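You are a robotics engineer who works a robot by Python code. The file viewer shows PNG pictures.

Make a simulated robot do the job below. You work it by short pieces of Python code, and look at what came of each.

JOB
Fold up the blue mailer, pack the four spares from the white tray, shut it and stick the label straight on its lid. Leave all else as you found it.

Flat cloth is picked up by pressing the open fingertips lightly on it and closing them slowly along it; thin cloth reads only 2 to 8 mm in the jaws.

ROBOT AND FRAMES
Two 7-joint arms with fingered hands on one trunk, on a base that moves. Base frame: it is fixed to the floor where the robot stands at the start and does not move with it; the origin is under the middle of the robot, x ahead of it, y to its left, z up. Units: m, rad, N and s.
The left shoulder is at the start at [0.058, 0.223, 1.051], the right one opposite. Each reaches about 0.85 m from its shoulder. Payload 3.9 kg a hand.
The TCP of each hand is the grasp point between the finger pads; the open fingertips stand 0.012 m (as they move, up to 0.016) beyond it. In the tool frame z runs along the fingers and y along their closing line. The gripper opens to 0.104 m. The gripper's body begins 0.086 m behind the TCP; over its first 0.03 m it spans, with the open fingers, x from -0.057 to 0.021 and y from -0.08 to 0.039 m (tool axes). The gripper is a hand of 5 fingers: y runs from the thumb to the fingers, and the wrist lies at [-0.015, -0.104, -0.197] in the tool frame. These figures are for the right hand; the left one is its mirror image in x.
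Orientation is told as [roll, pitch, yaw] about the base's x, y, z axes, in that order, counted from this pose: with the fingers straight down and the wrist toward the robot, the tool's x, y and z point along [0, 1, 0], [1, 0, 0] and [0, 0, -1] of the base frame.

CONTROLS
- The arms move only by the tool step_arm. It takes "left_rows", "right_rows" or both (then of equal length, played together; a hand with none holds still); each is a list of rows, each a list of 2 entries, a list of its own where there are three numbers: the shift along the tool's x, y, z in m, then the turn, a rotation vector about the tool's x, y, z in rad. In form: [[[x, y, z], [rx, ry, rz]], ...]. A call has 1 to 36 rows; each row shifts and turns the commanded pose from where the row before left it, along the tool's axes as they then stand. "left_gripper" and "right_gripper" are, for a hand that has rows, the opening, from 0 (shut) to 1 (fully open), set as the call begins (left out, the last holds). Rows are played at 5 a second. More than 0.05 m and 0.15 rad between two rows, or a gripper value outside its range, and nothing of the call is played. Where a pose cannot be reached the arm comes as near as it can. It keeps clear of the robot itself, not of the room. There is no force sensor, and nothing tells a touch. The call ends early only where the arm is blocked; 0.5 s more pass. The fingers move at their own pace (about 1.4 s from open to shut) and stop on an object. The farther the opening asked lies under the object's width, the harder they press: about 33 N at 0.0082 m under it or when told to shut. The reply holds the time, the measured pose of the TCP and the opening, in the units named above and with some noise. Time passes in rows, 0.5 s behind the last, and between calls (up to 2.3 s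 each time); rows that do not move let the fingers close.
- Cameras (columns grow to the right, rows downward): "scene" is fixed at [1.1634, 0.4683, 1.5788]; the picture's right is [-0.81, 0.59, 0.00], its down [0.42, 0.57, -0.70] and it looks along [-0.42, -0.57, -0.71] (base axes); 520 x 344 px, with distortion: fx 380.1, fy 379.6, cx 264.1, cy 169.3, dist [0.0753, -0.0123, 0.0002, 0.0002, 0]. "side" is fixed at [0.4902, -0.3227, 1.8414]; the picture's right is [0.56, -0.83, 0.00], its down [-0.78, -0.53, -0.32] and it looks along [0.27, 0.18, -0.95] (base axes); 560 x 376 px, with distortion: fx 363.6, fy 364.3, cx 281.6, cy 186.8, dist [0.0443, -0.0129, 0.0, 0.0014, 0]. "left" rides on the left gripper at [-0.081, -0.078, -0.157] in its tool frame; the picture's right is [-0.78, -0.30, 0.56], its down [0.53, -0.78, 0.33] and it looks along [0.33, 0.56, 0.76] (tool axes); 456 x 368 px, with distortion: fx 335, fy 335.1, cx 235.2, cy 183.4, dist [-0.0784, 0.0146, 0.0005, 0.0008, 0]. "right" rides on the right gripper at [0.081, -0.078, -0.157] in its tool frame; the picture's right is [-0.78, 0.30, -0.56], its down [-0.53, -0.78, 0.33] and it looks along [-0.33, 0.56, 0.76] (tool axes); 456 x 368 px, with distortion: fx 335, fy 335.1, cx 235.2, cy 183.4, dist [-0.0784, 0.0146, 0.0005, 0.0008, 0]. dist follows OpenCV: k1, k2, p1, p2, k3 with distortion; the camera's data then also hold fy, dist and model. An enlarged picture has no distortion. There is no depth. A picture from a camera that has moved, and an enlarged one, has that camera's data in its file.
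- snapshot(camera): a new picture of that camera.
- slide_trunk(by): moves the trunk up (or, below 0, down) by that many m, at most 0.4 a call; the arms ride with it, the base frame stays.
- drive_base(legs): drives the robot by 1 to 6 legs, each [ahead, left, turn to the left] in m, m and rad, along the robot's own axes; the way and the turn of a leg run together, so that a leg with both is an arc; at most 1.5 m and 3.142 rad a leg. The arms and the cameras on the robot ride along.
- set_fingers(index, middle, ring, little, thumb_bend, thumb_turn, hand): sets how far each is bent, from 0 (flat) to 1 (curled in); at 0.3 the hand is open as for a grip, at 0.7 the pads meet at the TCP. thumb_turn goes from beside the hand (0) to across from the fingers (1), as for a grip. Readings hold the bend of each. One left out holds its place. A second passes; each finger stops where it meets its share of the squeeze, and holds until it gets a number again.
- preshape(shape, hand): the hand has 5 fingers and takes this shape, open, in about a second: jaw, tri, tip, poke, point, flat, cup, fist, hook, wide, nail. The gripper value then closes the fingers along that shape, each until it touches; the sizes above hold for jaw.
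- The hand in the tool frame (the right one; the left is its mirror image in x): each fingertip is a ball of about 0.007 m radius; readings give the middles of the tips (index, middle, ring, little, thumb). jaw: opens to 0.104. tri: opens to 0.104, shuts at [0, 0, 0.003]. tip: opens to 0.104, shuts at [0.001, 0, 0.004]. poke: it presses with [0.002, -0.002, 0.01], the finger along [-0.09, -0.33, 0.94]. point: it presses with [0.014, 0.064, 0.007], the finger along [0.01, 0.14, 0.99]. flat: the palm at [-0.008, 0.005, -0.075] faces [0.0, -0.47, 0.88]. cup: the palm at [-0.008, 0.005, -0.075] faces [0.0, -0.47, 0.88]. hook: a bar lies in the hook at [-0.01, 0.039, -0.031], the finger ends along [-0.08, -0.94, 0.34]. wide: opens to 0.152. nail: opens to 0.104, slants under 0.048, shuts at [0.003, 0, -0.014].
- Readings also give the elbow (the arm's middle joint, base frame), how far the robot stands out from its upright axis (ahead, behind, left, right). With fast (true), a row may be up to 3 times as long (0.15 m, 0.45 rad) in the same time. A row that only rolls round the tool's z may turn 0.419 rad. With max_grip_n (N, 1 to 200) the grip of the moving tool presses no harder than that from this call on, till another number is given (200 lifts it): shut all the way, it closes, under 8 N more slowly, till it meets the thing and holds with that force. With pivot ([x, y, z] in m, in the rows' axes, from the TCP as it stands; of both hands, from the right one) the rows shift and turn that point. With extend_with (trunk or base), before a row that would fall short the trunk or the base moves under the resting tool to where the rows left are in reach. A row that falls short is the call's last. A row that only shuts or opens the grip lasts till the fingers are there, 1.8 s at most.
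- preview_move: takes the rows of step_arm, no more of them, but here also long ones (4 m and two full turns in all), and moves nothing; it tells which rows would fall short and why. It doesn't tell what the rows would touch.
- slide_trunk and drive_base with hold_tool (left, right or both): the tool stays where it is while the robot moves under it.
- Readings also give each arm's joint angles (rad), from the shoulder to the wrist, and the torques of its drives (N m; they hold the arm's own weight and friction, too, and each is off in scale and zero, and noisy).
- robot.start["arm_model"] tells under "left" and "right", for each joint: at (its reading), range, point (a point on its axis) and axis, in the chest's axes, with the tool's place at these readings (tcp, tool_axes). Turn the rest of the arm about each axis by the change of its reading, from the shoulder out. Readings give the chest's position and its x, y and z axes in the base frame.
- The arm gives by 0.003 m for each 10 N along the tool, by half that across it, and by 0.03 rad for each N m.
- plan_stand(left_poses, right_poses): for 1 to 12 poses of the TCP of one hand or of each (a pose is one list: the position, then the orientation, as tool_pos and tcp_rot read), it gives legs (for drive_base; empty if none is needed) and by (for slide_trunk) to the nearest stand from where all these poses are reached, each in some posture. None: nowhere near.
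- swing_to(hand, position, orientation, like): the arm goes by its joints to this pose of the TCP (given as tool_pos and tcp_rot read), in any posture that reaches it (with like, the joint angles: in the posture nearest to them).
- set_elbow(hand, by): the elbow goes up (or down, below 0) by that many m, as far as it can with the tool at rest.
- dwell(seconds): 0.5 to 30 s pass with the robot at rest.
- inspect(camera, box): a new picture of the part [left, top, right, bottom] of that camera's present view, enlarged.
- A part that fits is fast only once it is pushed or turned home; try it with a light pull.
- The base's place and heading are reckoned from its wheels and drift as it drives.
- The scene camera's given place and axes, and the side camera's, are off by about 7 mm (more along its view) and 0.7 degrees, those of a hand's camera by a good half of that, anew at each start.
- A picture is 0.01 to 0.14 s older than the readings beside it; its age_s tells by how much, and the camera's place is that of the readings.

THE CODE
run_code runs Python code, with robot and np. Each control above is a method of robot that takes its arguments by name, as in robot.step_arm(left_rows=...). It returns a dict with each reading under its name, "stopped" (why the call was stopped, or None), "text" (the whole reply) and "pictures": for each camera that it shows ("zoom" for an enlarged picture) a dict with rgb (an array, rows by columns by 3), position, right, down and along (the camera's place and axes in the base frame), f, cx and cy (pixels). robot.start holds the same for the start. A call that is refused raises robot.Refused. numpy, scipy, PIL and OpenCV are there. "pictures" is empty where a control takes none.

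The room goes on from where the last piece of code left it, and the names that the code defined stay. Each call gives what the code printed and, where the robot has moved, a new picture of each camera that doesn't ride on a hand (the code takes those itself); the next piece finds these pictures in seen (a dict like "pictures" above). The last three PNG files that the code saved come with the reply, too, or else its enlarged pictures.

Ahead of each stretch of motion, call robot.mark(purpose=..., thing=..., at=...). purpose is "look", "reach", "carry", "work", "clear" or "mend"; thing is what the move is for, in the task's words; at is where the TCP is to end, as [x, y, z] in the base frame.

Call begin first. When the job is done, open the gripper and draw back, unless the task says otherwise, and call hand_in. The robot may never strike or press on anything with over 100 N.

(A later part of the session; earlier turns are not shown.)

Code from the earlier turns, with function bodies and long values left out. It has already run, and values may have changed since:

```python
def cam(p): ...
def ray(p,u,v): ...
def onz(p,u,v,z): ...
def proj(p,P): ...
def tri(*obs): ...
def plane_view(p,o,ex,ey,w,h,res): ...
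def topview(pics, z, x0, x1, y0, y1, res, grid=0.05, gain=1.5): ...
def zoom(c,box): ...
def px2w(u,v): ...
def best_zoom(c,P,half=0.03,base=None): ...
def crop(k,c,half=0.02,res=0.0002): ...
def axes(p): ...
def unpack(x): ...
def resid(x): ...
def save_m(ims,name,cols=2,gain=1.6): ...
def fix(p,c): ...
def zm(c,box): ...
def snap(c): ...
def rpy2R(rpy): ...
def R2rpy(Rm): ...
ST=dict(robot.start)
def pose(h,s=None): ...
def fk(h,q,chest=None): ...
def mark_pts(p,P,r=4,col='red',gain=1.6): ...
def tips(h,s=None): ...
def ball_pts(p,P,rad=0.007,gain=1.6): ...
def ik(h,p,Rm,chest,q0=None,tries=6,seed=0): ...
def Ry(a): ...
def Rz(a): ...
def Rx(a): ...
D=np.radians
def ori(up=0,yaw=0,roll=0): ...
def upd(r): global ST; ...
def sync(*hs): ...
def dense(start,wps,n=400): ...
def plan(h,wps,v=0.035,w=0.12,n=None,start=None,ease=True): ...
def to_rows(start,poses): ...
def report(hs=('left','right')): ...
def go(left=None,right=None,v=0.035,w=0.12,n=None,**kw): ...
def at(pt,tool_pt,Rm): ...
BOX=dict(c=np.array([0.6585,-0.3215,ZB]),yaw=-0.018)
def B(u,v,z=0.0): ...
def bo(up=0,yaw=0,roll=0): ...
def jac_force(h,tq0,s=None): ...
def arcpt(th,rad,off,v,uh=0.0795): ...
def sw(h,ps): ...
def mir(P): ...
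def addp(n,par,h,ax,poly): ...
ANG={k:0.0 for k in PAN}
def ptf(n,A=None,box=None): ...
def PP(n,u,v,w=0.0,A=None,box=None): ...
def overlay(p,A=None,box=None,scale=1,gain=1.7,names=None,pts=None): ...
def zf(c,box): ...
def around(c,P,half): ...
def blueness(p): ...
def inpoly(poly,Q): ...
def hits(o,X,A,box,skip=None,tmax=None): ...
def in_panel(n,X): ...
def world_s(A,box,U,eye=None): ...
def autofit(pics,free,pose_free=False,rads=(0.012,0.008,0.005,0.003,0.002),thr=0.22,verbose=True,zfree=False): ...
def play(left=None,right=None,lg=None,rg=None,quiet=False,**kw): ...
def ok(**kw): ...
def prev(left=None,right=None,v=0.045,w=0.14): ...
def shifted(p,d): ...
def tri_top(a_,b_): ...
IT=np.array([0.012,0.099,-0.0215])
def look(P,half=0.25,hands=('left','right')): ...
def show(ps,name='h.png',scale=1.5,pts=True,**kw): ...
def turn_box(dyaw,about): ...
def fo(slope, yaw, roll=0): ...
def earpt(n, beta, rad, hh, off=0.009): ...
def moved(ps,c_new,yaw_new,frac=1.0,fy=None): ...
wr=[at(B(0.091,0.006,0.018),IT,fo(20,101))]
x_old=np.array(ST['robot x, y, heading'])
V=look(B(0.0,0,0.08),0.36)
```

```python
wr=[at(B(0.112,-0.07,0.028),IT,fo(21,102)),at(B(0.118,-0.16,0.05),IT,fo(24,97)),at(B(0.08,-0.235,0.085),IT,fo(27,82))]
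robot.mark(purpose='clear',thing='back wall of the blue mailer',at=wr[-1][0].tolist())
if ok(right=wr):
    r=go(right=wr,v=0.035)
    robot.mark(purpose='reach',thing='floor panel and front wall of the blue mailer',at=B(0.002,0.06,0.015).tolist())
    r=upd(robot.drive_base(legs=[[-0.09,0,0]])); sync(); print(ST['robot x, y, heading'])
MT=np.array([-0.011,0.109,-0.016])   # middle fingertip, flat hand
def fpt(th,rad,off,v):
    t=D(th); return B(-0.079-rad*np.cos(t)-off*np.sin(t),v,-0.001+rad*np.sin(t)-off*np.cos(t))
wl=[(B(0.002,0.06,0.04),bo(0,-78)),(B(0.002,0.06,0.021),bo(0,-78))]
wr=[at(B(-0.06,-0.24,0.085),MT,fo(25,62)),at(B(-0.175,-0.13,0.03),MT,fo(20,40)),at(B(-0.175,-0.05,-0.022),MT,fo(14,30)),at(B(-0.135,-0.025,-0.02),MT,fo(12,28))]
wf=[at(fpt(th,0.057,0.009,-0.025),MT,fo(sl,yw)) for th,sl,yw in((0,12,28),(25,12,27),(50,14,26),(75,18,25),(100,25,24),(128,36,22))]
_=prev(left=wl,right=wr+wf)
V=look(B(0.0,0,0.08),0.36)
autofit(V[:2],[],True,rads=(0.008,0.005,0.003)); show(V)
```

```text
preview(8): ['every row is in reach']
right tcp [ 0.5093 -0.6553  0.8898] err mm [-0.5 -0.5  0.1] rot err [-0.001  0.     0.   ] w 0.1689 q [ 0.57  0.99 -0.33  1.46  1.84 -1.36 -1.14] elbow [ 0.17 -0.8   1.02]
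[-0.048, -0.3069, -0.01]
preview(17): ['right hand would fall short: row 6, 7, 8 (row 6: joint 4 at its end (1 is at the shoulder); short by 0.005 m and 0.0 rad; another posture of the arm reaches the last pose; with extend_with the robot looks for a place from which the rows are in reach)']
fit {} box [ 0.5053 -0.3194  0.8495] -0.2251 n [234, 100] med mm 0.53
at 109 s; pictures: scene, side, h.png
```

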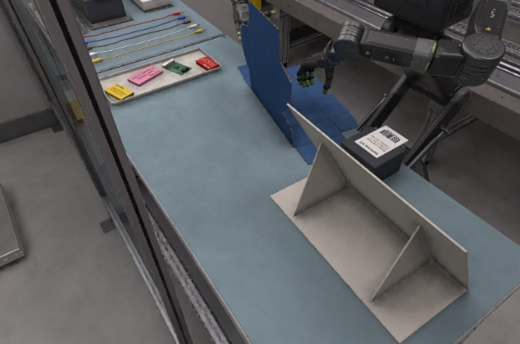

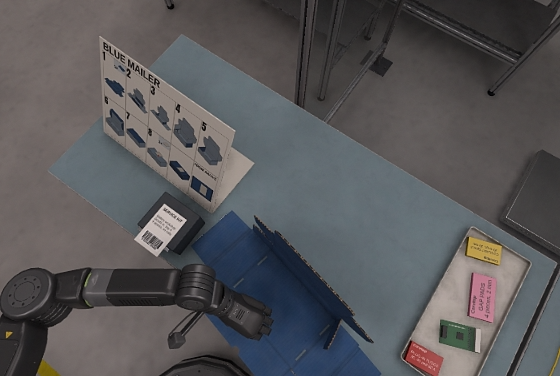

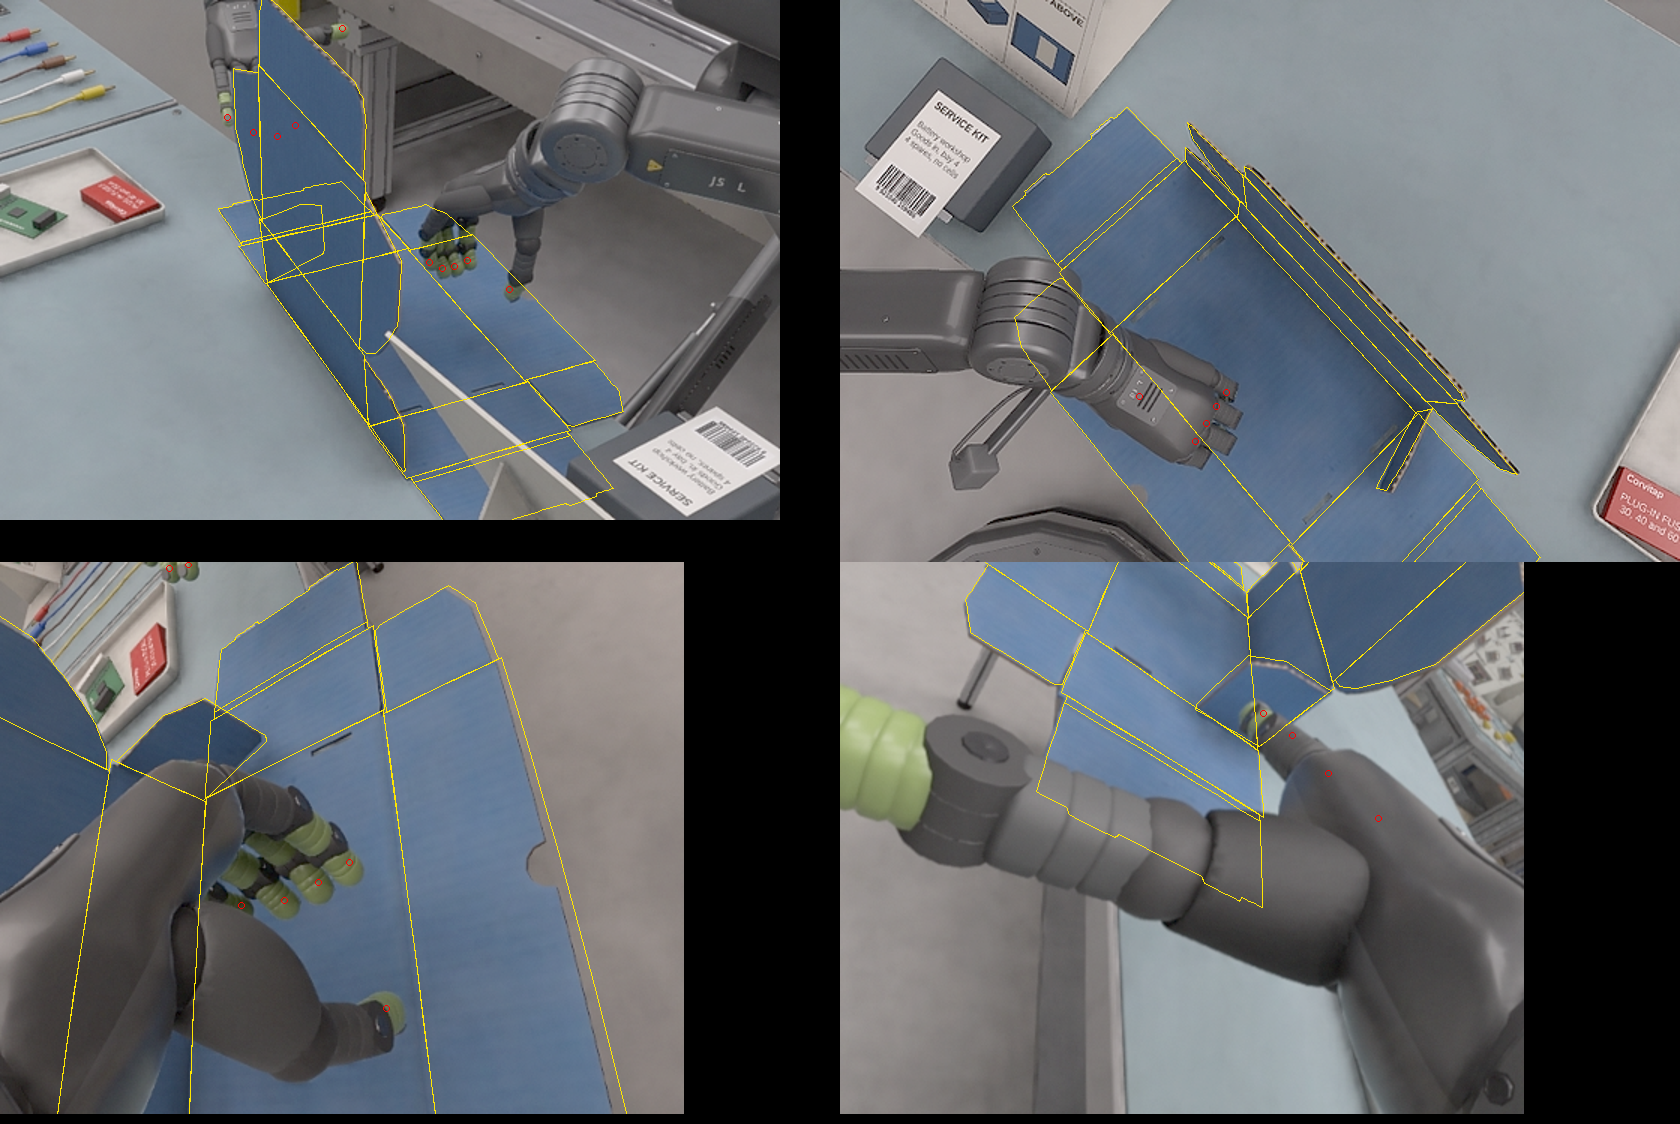

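```python
wr=[at(B(-0.06,-0.22,0.06),MT,fo(16,64)),at(B(-0.165,-0.11,0.025),MT,fo(8,44)),at(B(-0.178,-0.05,-0.022),MT,fo(8,33)),at(B(-0.135,-0.028,-0.02),MT,fo(10,28))]
wf=[at(fpt(th,0.057,0.009,-0.028),MT,fo(sl,yw)) for th,sl,yw in((0,10,28),(25,10,27),(50,11,26),(75,13,25),(100,18,24),(128,28,22))]
print([round(sw('right',w_),3) for w_ in wr+wf])
_=prev(left=wl,right=wr+wf)
```

```text
[np.float64(0.374), np.float64(0.277), np.float64(0.329), np.float64(0.345), np.float64(0.336), np.float64(0.318), np.float64(0.303), np.float64(0.296), np.float64(0.295), np.float64(0.308)]
preview(16): ['every row is in reach']
at 109 s; pictures: scene, side
```

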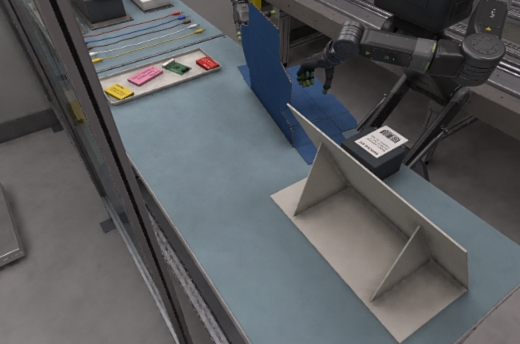

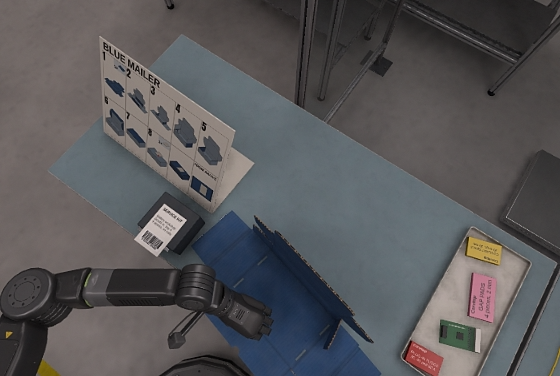

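```python
wr=[at(B(-0.06,-0.22,0.06),MT,fo(16,64)),at(B(-0.174,-0.11,0.025),MT,fo(8,44)),at(B(-0.184,-0.05,-0.022),MT,fo(8,33)),at(B(-0.135,-0.028,-0.02),MT,fo(10,28))]
wl=[(B(0.004,0.06,0.04),bo(0,-78)),(B(0.004,0.06,0.020),bo(0,-78))]
robot.mark(purpose='reach',thing='front wall of the blue mailer',at=wr[-1][0].tolist())
if ok(left=wl,right=wr):
    N=len(plan('right',wr,0.035)); sl_=plan('left',wl,n=N-3)
    sl_+=plan('left',[(B(0.004,0.06,0.007),bo(0,-78))],v=0.0045,start=sl_[-1],ease=False)
    r=play(left=sl_,right=plan('right',wr,0.035))
    print(in_panel('floor',tips('left')).round(4),ST['left_joint torques'])
    V=look(B(-0.08,0,0.03),0.28); show(V)
```

```text
preview(12): ['every row is in reach']
left tcp [ 0.5214 -0.2633  0.8642] err mm [-1.2 -1.5  7.7] rot err [ 0.001 -0.    -0.001] w 0.0464 q [ 1.31  0.34 -1.28  0.98  1.78 -1.21 -1.08] elbow [0.28 0.   1.07]
right tcp [ 0.2829 -0.3283  0.7586] err mm [ 0.5 -0.1 -1. ] rot err [-0.002 -0.005  0.005] w 0.1692 q [ 0.    0.48 -1.07  2.11  2.3   0.96 -1.99] elbow [-0.03 -0.66  0.86]
[[ 0.0035  0.029   0.0107]
 [ 0.0203  0.0309  0.0108]
 [ 0.0365  0.0347  0.015 ]
 [ 0.0508  0.0354  0.0267]
 [-0.004   0.0892  0.0116]] [13.19, 0.63, 3.73, 0.1, -0.57, 0.77, -0.42]
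at 114 s; pictures: scene, side, h.png
```

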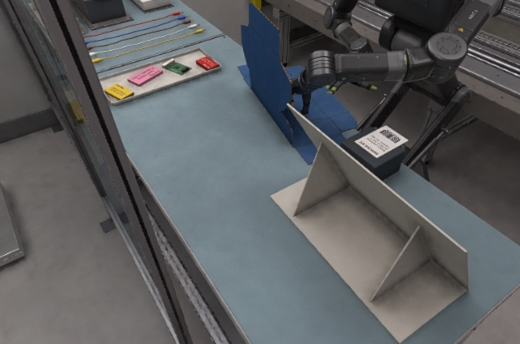

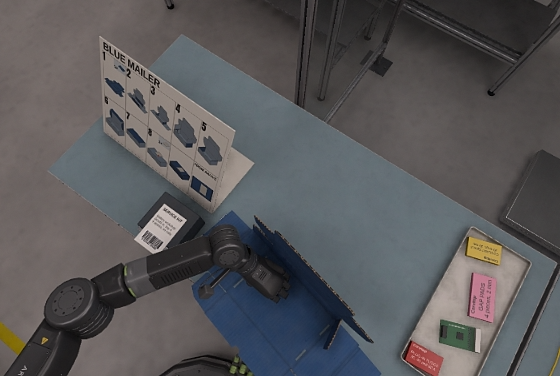

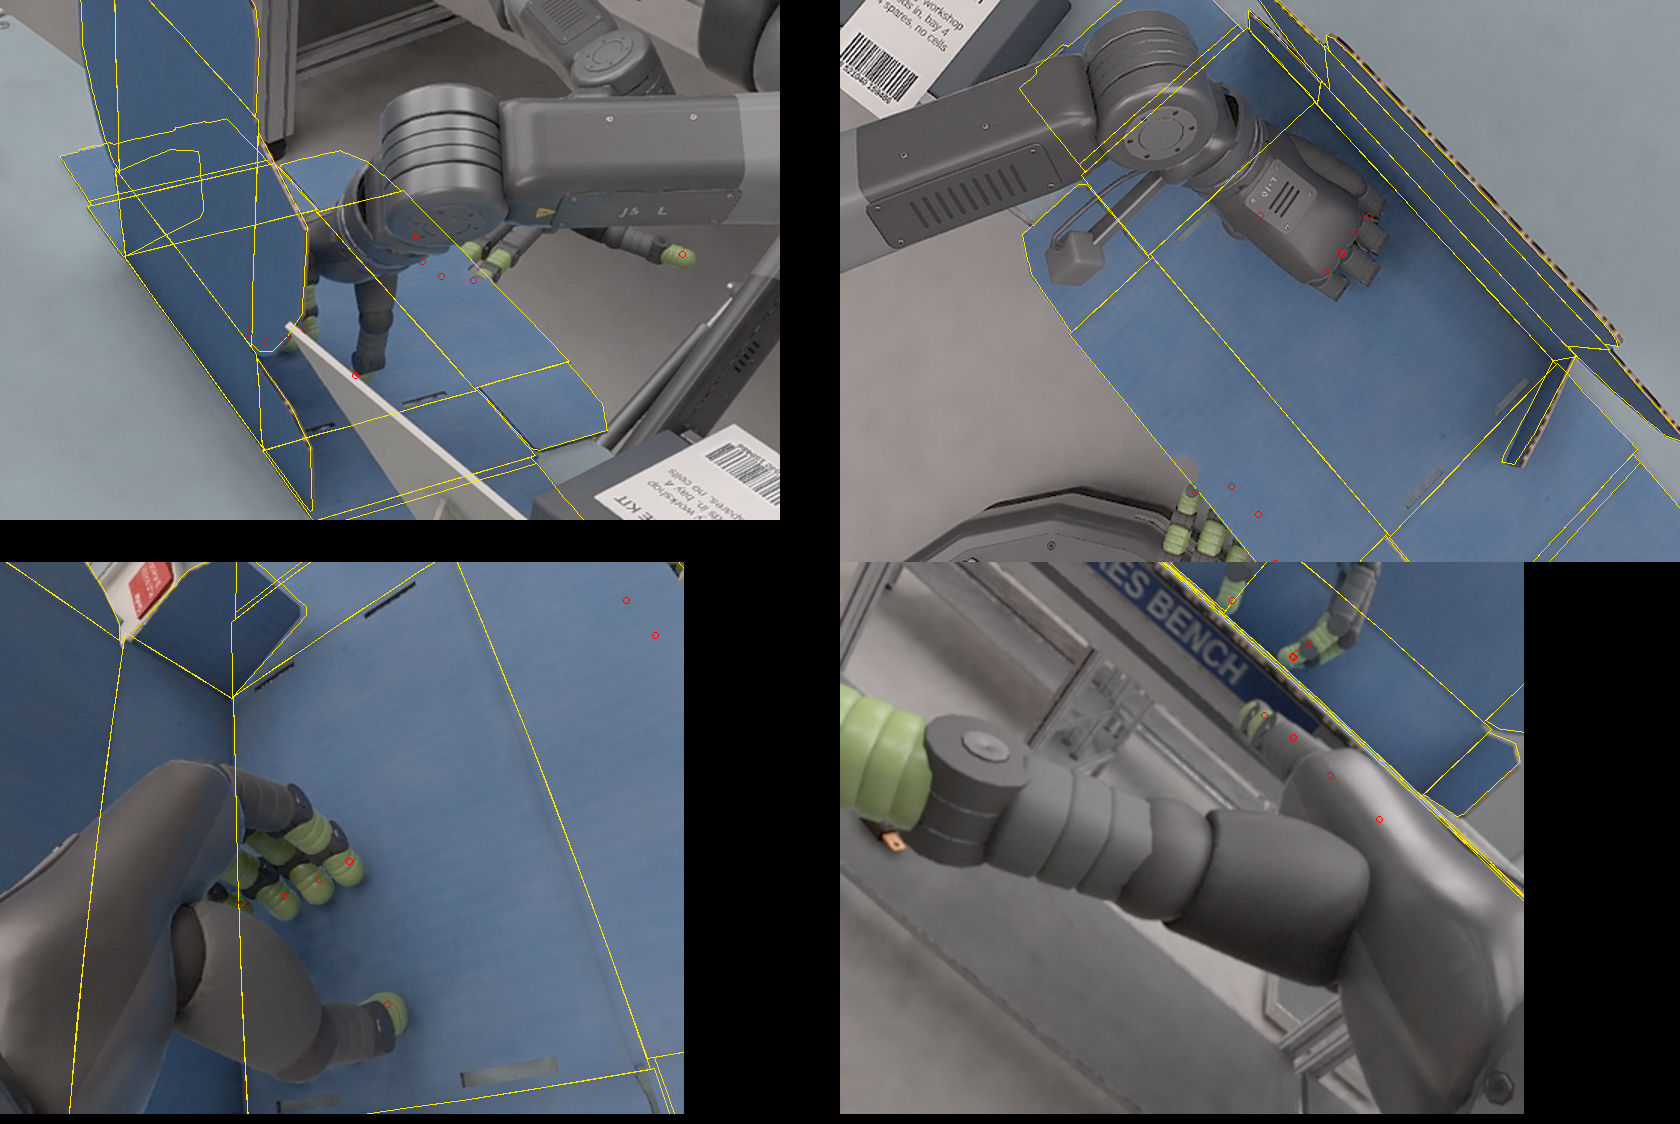

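```python
wf=[at(fpt(th,0.057,0.009,-0.028),MT,fo(sl,yw)) for th,sl,yw in((0,10,28),(25,10,27),(50,11,26),(75,13,25),(100,18,24),(120,25,23))]
robot.mark(purpose='work',thing='fold up the front wall',at=wf[-1][0].tolist())
if ok(right=wf):
    r=play(left=plan('left',[(B(0.004,0.06,0.003),bo(0,-78))],v=0.004),right=plan('right',wf,0.016))
    ANG.update(front=116)
    V=look(B(-0.04,0,0.03),0.25)
    autofit([V[0],V[1],V[3]],['front'],False,rads=(0.015,0.01,0.006,0.004)); show(V); print(ST['right_fingertips'])
```

```text
preview(5): ['every row is in reach']
left tcp [ 0.5217 -0.2635  0.864 ] err mm [-0.9 -1.7 11.5] rot err [-0.004 -0.005  0.   ] w 0.0462 q [ 1.32  0.34 -1.3   0.99  1.8  -1.19 -1.08] elbow [0.28 0.   1.08]
right tcp [ 0.34   -0.341   0.8581] err mm [-1.5 -0.5  1.2] rot err [ 0.    -0.018  0.003] w 0.1692 q [ 0.15  0.14 -0.71  2.28  2.84  1.45 -2.65] elbow [ 0.02 -0.56  0.84]
fit {'front': (112.9, 93)} box [ 0.5053 -0.3194  0.8495] -0.2251 n [181, 124, 56] med mm 1.25
[[0.0111, 0.0975, -0.0253], [-0.0119, 0.1073, -0.0203], [-0.0338, 0.097, -0.0238], [-0.0553, 0.0774, -0.0379], [0.107, -0.0463, -0.0903]]
at 116 s; pictures: scene, side, h.png
```

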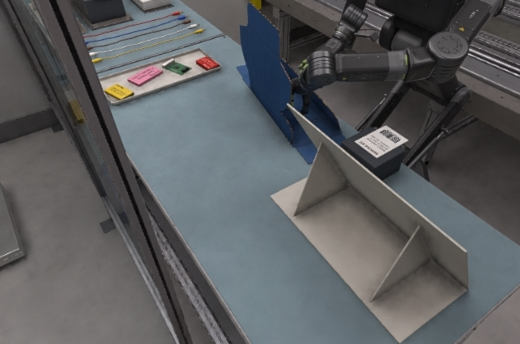

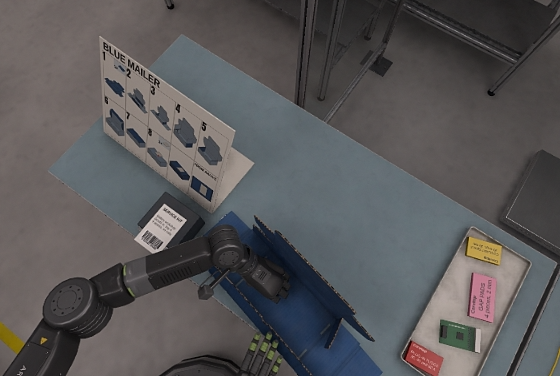

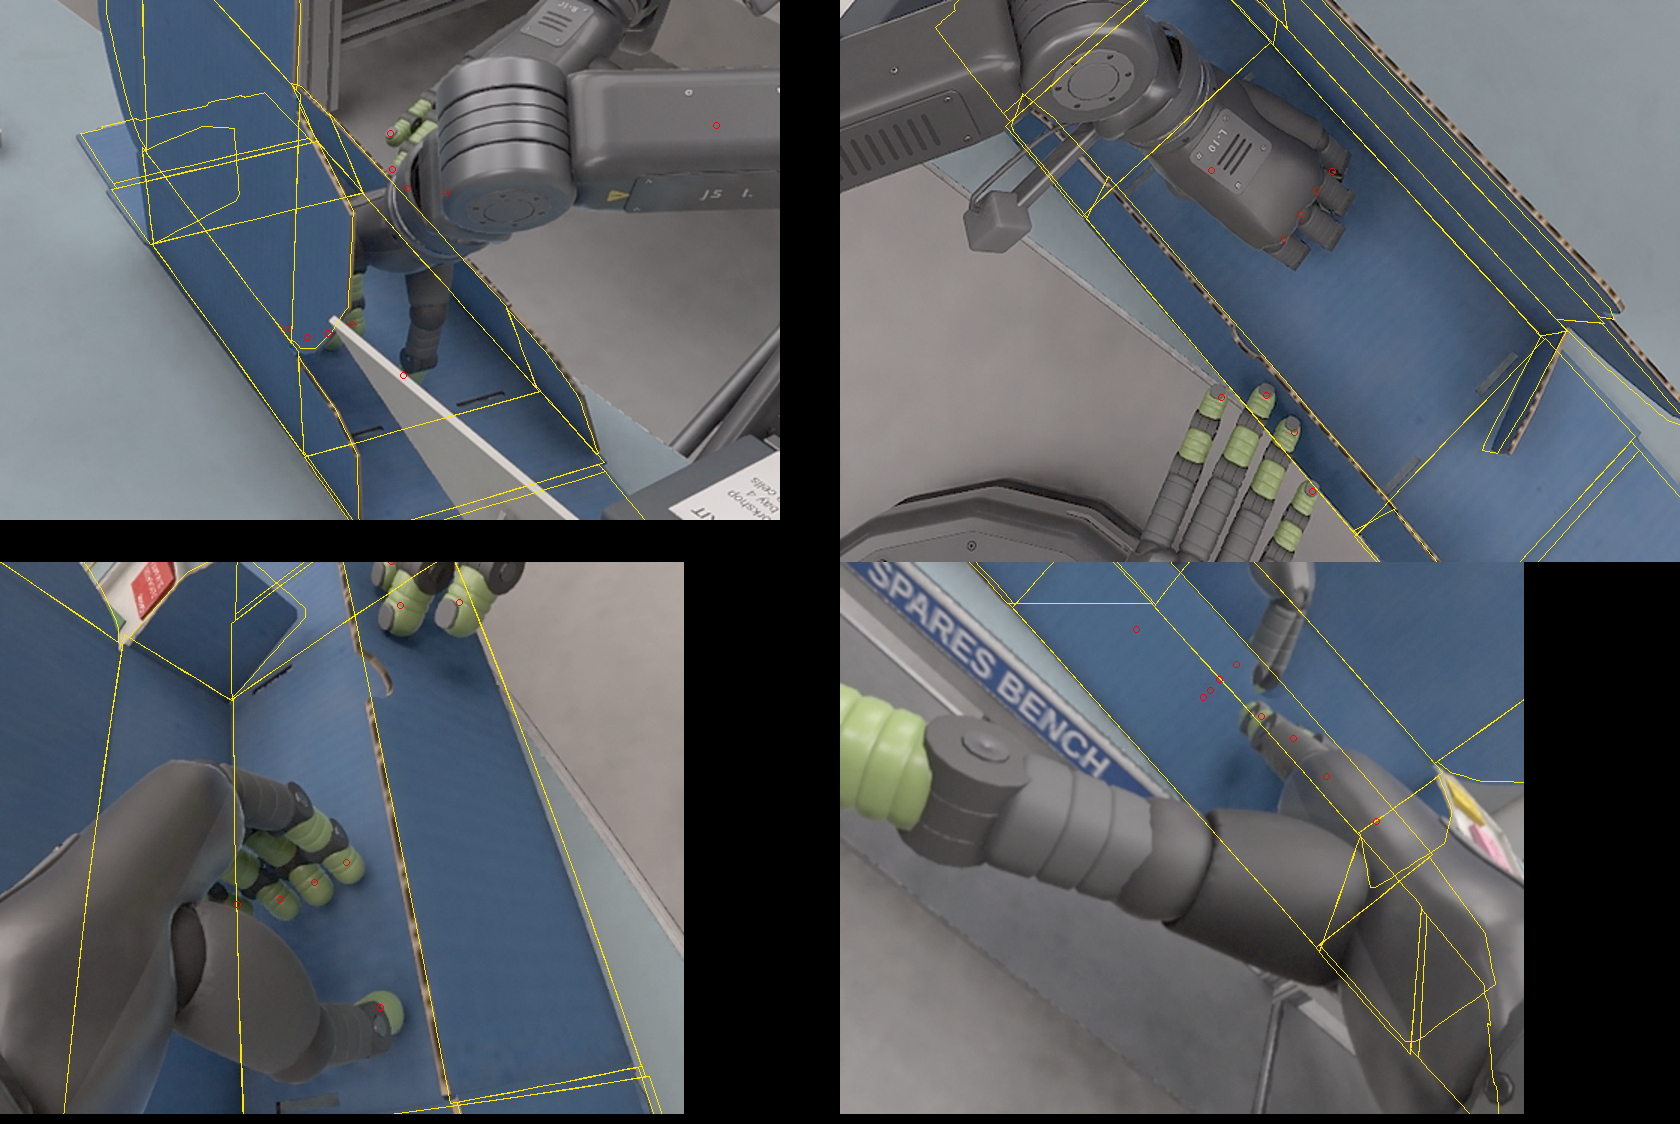

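```python
autofit([V[0],V[1]],['front','back','lid','beR'],True,rads=(0.008,0.006,0.004,0.003))
print(in_panel('front',pose('right')[0]+pose('right')[1]@MT))
wf=[at(fpt(131,0.057,0.007,-0.028),MT,fo(28,21))]
robot.mark(purpose='work',thing='fold up the front wall',at=wf[-1][0].tolist())
if ok(right=wf):
    r=go(right=wf,v=0.007)
    ANG.update(front=127)
    V=look(B(-0.04,0,0.03),0.25)
    autofit([V[0],V[1],V[2]],['front'],True,rads=(0.01,0.006,0.004,0.003)); show(V); print(ST['right_fingertips'])
```

```text
fit {'front': (110.5, 56), 'back': (85.6, 34), 'lid': (4.6, 1), 'beR': (73.7, 11)} box [ 0.5066 -0.3202  0.8495] -0.213 n [151, 133] med mm 0.66
[[-0.13715741 -0.02758604 -0.00383913]]
preview(1): ['every row is in reach']
right tcp [ 0.3478 -0.3413  0.8554] err mm [-3.9  1.1 -0.6] rot err [-0.004 -0.01   0.008] w 0.1692 q [ 0.15  0.04 -0.64  2.24  2.85  1.5  -2.74] elbow [ 0.03 -0.54  0.84]
fit {'front': (124.0, 69)} box [ 0.5066 -0.3201  0.8495] -0.2128 n [140, 127, 44] med mm 0.66
[[0.0111, 0.0975, -0.0253], [-0.0189, 0.1117, -0.0273], [-0.0338, 0.097, -0.0238], [-0.0553, 0.0774, -0.0379], [0.107, -0.0463, -0.0903]]
at 117 s; pictures: scene, side, h.png
```

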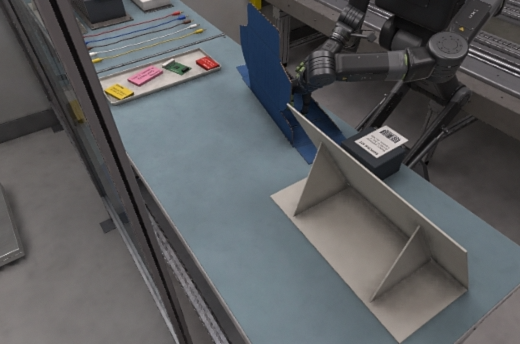

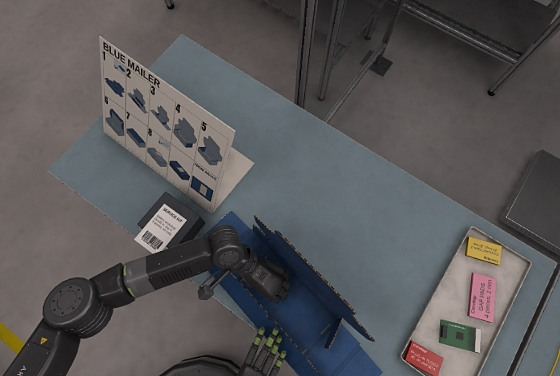

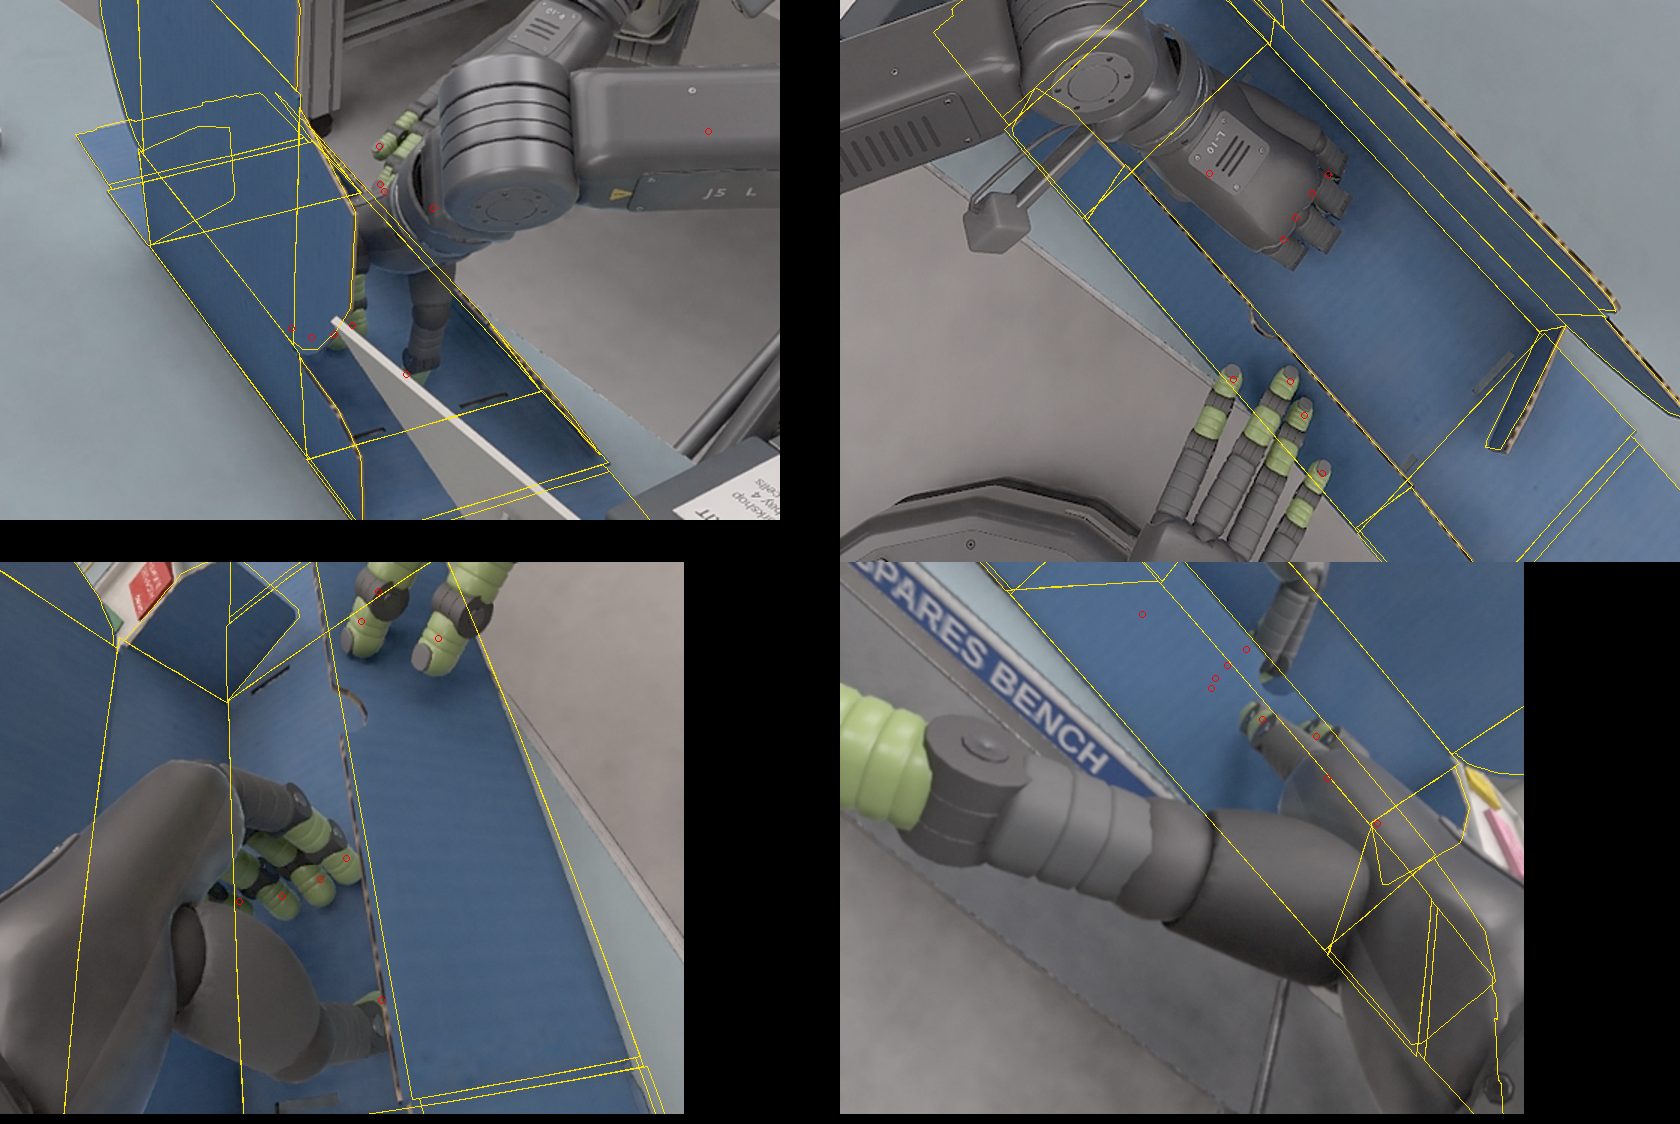

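```python
wf=[at(fpt(135,0.057,0.007,-0.028),MT,fo(28,21))]
r=go(right=wf,v=0.007)
Lc=snap('left'); Sd=around('side',B(-0.04,0,0.03),0.25); ANG['front']=128; autofit([Sd],['front'],False,rads=(0.006,0.004,0.003))
wr=[at(fpt(105,0.058,0.009,-0.03),MT,fo(22,24)),at(B(-0.115,-0.045,0.06),MT,fo(18,30)),at(B(-0.135,-0.11,0.06),MT,fo(18,42))]
robot.mark(purpose='clear',thing='front wall',at=wr[-1][0].tolist())
if ok(right=wr):
    r=go(right=wr,v=0.025)
    ANG.update(front=88)
    V=look(B(-0.04,0,0.03),0.25)
    autofit([V[0],V[1],V[2]],['front'],True,rads=(0.015,0.01,0.006,0.004,0.003)); show(V)
```

```text
right tcp [ 0.3529 -0.3434  0.8544] err mm [-2.1 -0.3  0.8] rot err [-0.002 -0.017 -0.002] w 0.1687 q [ 0.14  0.04 -0.63  2.23  2.85  1.48 -2.75] elbow [ 0.02 -0.53  0.84]
fit {'front': (125.8, 50)} box [ 0.5066 -0.3201  0.8495] -0.2128 n [128] med mm 0.43
preview(6): ['right hand would fall short: row 5, 6 (row 5: joint 4, 5 at its end (1 is at the shoulder); short by 0.032 m and 0.07 rad; the last pose is in reach with the trunk moved by 0.05 m; with extend_with the robot looks for a place from which the rows are in reach)']
at 118 s; pictures: scene, side, 413_zoom.png
```

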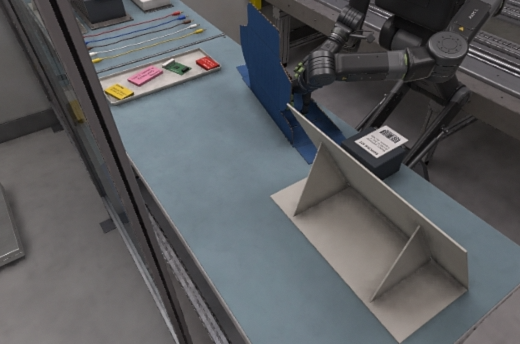

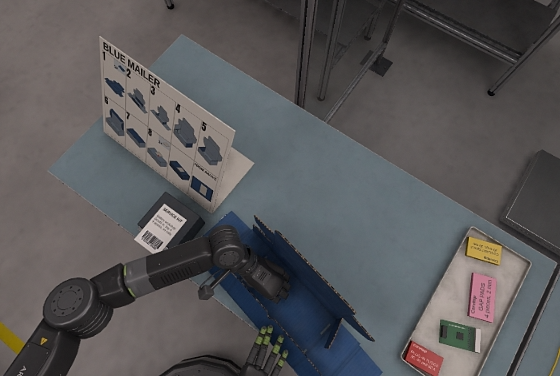

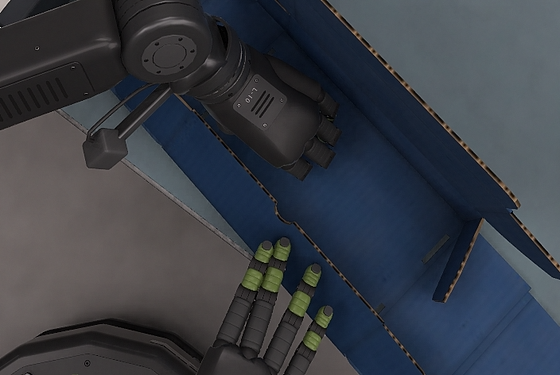

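```python
for sl,hh in((6,0.035),(2,0.03),(10,0.02)):
    wr=[at(fpt(105,0.056,0.009,-0.03),MT,fo(18,24)),at(B(-0.115,-0.04,0.045),MT,fo(sl+4,28)),at(B(-0.15,-0.11,hh),MT,fo(sl,44)),at(B(-0.14,-0.20,0.05),MT,fo(sl+8,58)),at(B(-0.11,-0.20,0.06),MT,fo(35,70)),at(B(-0.03,-0.15,0.06),MT,fo(45,100))]
    print([round(sw('right',w_),3) for w_ in wr]); _=prev(right=wr,v=0.03)
```

```text
[np.float64(0.297), np.float64(0.293), np.float64(0.286), np.float64(0.306), np.float64(0.327), np.float64(0.494)]
preview(20): ['every row is in reach']
[np.float64(0.297), np.float64(0.307), np.float64(0.308), np.float64(0.319), np.float64(0.327), np.float64(0.494)]
preview(20): ['every row is in reach']
[np.float64(0.297), np.float64(0.281), np.float64(0.283), np.float64(0.294), np.float64(0.327), np.float64(0.494)]
preview(20): ['every row is in reach']
at 118 s; pictures: scene, side
```

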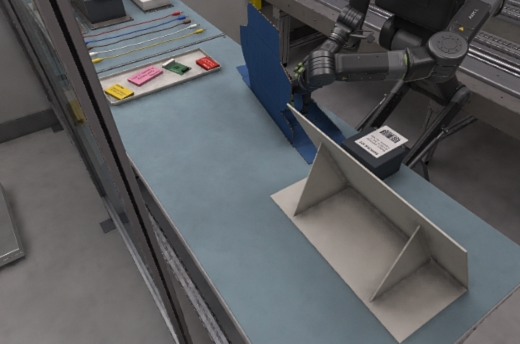

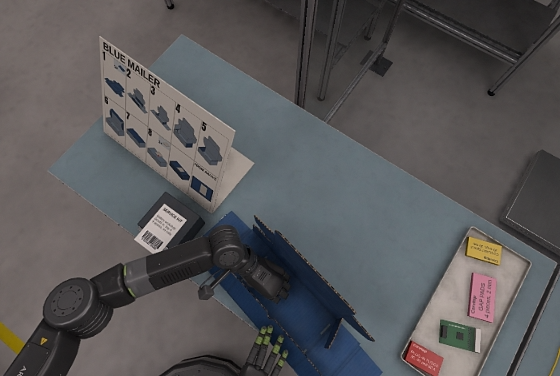

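```python
wr=[at(fpt(105,0.056,0.009,-0.03),MT,fo(18,24)),at(B(-0.115,-0.04,0.045),MT,fo(10,28)),at(B(-0.15,-0.11,0.035),MT,fo(6,44)),at(B(-0.14,-0.19,0.05),MT,fo(14,56))]
robot.mark(purpose='reach',thing='right ear of the front wall',at=wr[-1][0].tolist())
if ok(right=wr,v=0.03):
    r=go(right=wr,v=0.028)
    ANG.update(front=88)
    V=look(B(-0.04,0,0.03),0.25)
    autofit([V[0],V[1]],['front'],True,rads=(0.015,0.01,0.006,0.004,0.003)); show(V); print(ST['right_fingertips'])
```

```text
preview(11): ['every row is in reach']
right tcp [ 0.2572 -0.5315  0.8343] err mm [-0.  -1.  -1.5] rot err [-0.    -0.004  0.   ] w 0.169 q [-0.7   1.4  -0.04  2.31  2.42  0.06 -1.52] elbow [-0.05 -0.85  1.11]
fit {'front': (88.3, 15)} box [ 0.5067 -0.3198  0.8495] -0.2133 n [185, 38] med mm 0.64
[[0.0113, 0.0979, -0.026], [-0.0116, 0.1062, -0.0193], [-0.0328, 0.0969, -0.0234], [-0.0553, 0.0774, -0.0379], [0.107, -0.0463, -0.0903]]
at 122 s; pictures: scene, side, h.png
```

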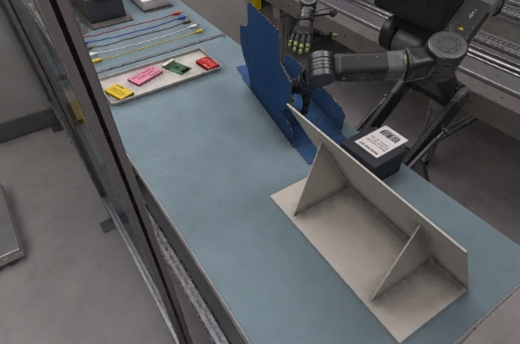

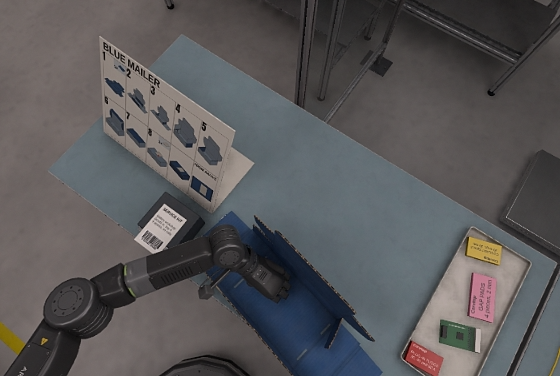

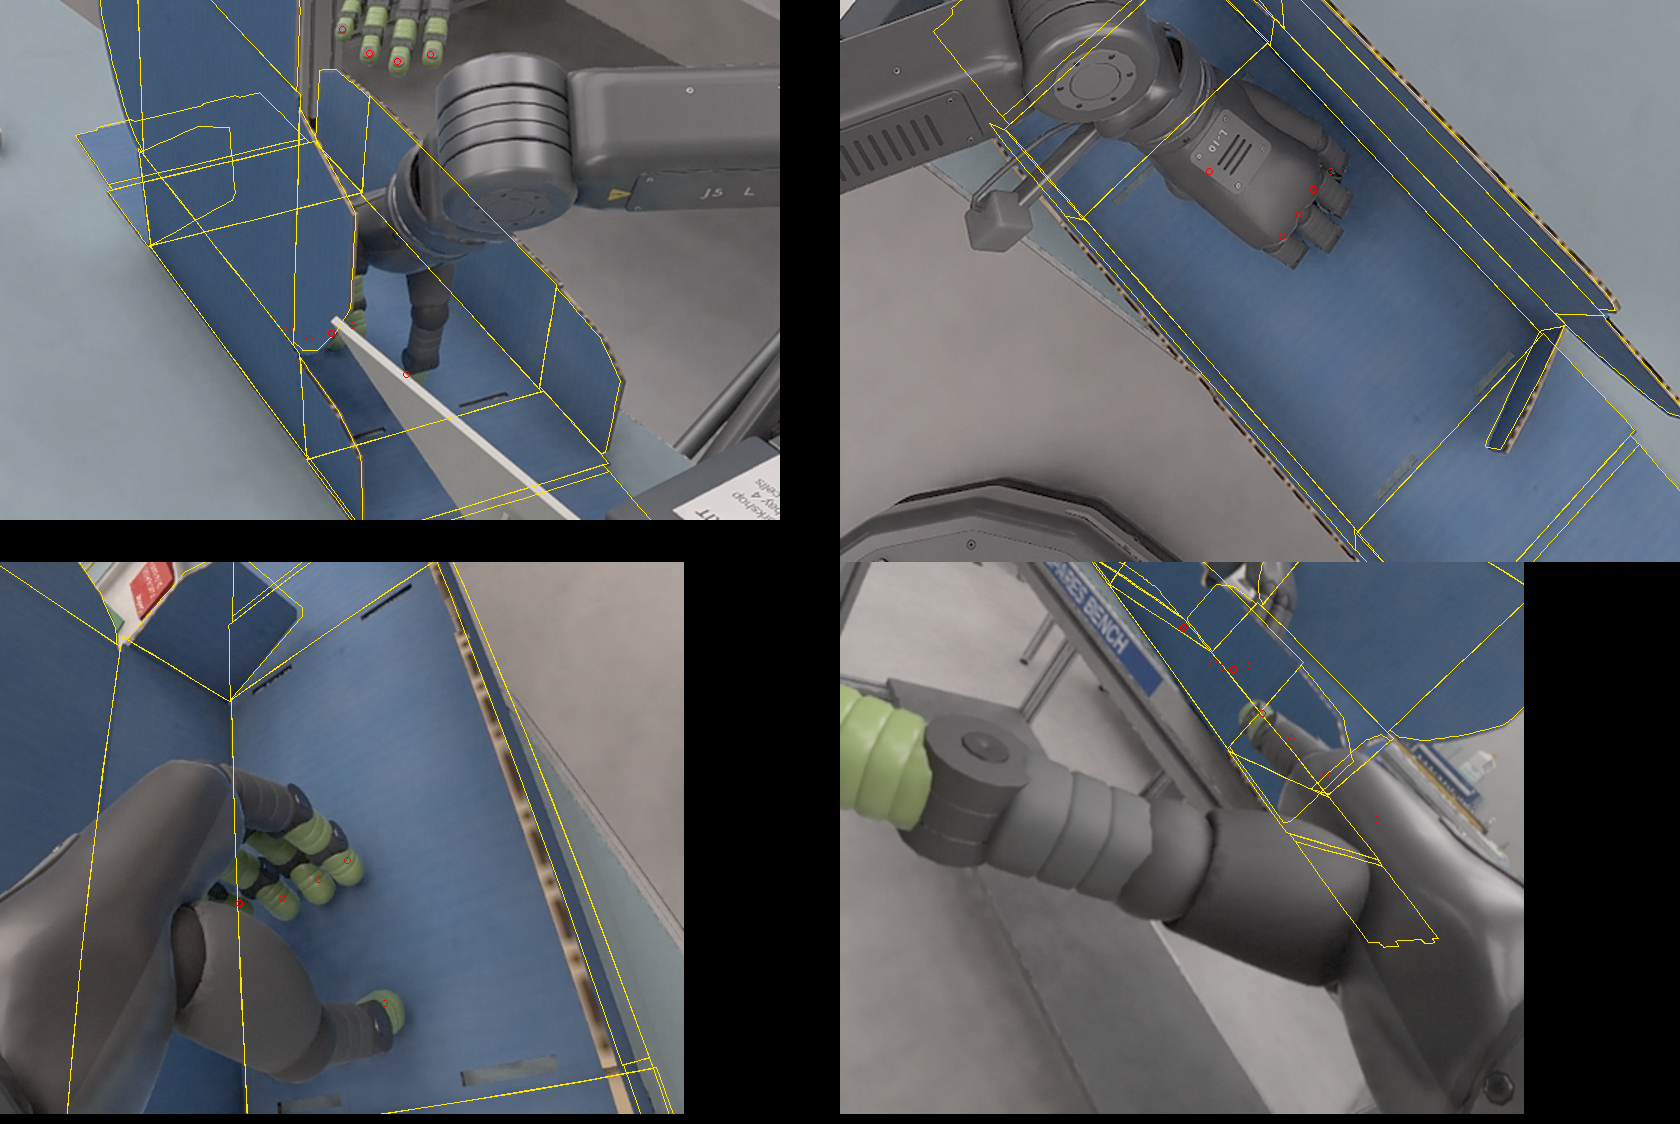

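```python
robot.mark(purpose='reach',thing='right ear of the front wall',at=earpt('feR',0,0.058,0.05,0.02).tolist())
r=upd(robot.set_fingers(hand='right',middle=1.0,ring=1.0,little=1.0))
w0=[at(B(-0.125,-0.19,0.065),IT,fo(45,66)),at(earpt('feR',0,0.058,0.05,0.016),IT,fo(76,78))]
we=[at(earpt('feR',be,0.058,hh),IT,fo(78,yw)) for be,hh,yw in((20,0.049,80),(45,0.048,82),(70,0.047,84),(95,0.046,85),(120,0.044,86),(143,0.042,88))]
print([round(sw('right',w_),3) for w_ in w0+we])
if ok(right=w0+we):
    r=go(right=w0,v=0.03,w=0.10); print(ST['right_bend'],ST['right_fingertips']); print(in_panel('floor',tips('right')).round(3))
    V=look(B(-0.06,-0.12,0.06),0.2); show(V)
```

```text
[np.float64(0.313), np.float64(0.402), np.float64(0.434), np.float64(0.461), np.float64(0.484), np.float64(0.498), np.float64(0.503), np.float64(0.5)]
preview(14): ['right hand would fall short: row 12, 13, 14 (row 12: joint 1, 2 at its end (1 is at the shoulder); short by 0.011 m and 0.017 rad; another posture of the arm reaches the last pose; with extend_with the robot looks for a place from which the rows are in reach)']
at 123 s; pictures: scene, side
```

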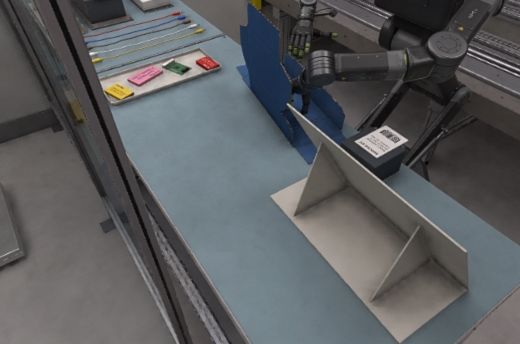

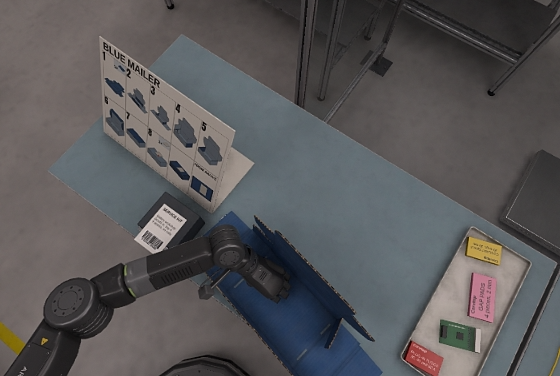

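```python
def earpath(n,bs,hs,sl,yws,rad=0.058): return [at(earpt(n,be,rad,hh),IT,fo(s_,yw)) for be,hh,s_,yw in zip(bs,hs,sl,yws)]
for name,w0,sl in(('A',[at(B(-0.115,-0.195,0.06),IT,fo(20,85)),at(earpt('feR',0,0.058,0.052,0.016),IT,fo(45,95))],[55,64,70,74,76,76]),
                  ('B',[at(B(-0.115,-0.195,0.06),IT,fo(14,90)),at(earpt('feR',0,0.058,0.055,0.016),IT,fo(35,100))],[45,55,65,70,72,72])):
    we=earpath('feR',(20,45,70,95,120,143),(0.051,0.05,0.049,0.047,0.045,0.043),sl,(96,95,93,90,88,88))
    wn=[at(B(-0.01,-0.16,0.05),IT,fo(74,60))]+earpath('beR',(74,100,125,143),(0.049,0.047,0.045,0.043),(72,72,72,72),(35,30,28,28))
    print(name); _=prev(right=w0+we,v=0.02); _=prev(right=w0+we+wn,v=0.02)
```

```text
A
preview(19): ['every row is in reach']
preview(30): ['every row is in reach']
B
preview(18): ['every row is in reach']
preview(30): ['every row is in reach']
at 123 s; pictures: scene, side
```

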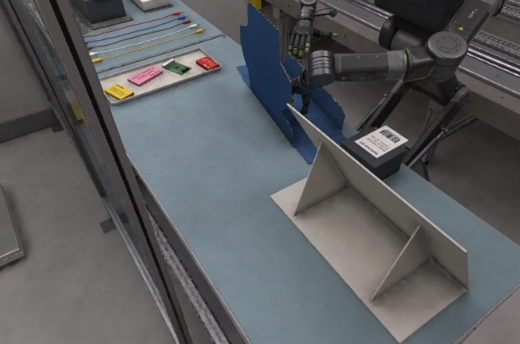

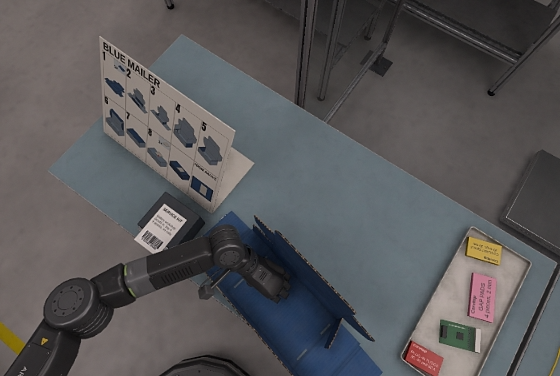

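```python
w0=[at(B(-0.12,-0.195,0.08),IT,fo(20,85)),at(earpt('feR',0,0.058,0.054,0.017),IT,fo(47,93))]
we=earpath('feR',(20,45,70,95,120,143),(0.051,0.05,0.049,0.047,0.045,0.043),[56,65,71,75,77,77],(94,94,93,90,88,88))
if ok(right=w0+we,v=0.02):
    r=go(right=w0,v=0.03,w=0.10); print(ST['right_bend'],ST['right_fingertips']); print(in_panel('floor',tips('right')).round(3))
    V=look(B(-0.06,-0.14,0.06),0.2); show(V)
```

```text
preview(19): ['every row is in reach']
right tcp [ 0.3701 -0.5753  0.8911] err mm [ 0.9 -0.2 -0.8] rot err [-0.005 -0.002  0.002] w 0.169 q [ 0.82  1.   -0.72  1.8   1.6  -1.42 -0.83] elbow [ 0.11 -0.8   1.04]
[0.0, 1.0, 1.0, 1.0, 0.0, 0.02] [[0.0113, 0.0979, -0.026], [-0.0106, -0.0077, -0.0569], [-0.025, -0.01, -0.0631], [-0.0387, -0.0104, -0.0669], [0.107, -0.0463, -0.0903]]
[[-0.096 -0.179  0.057]
 [-0.069 -0.279  0.099]
 [-0.055 -0.28   0.105]
 [-0.041 -0.28   0.109]
 [-0.185 -0.321  0.136]]
at 127 s; pictures: scene, side, h.png
```

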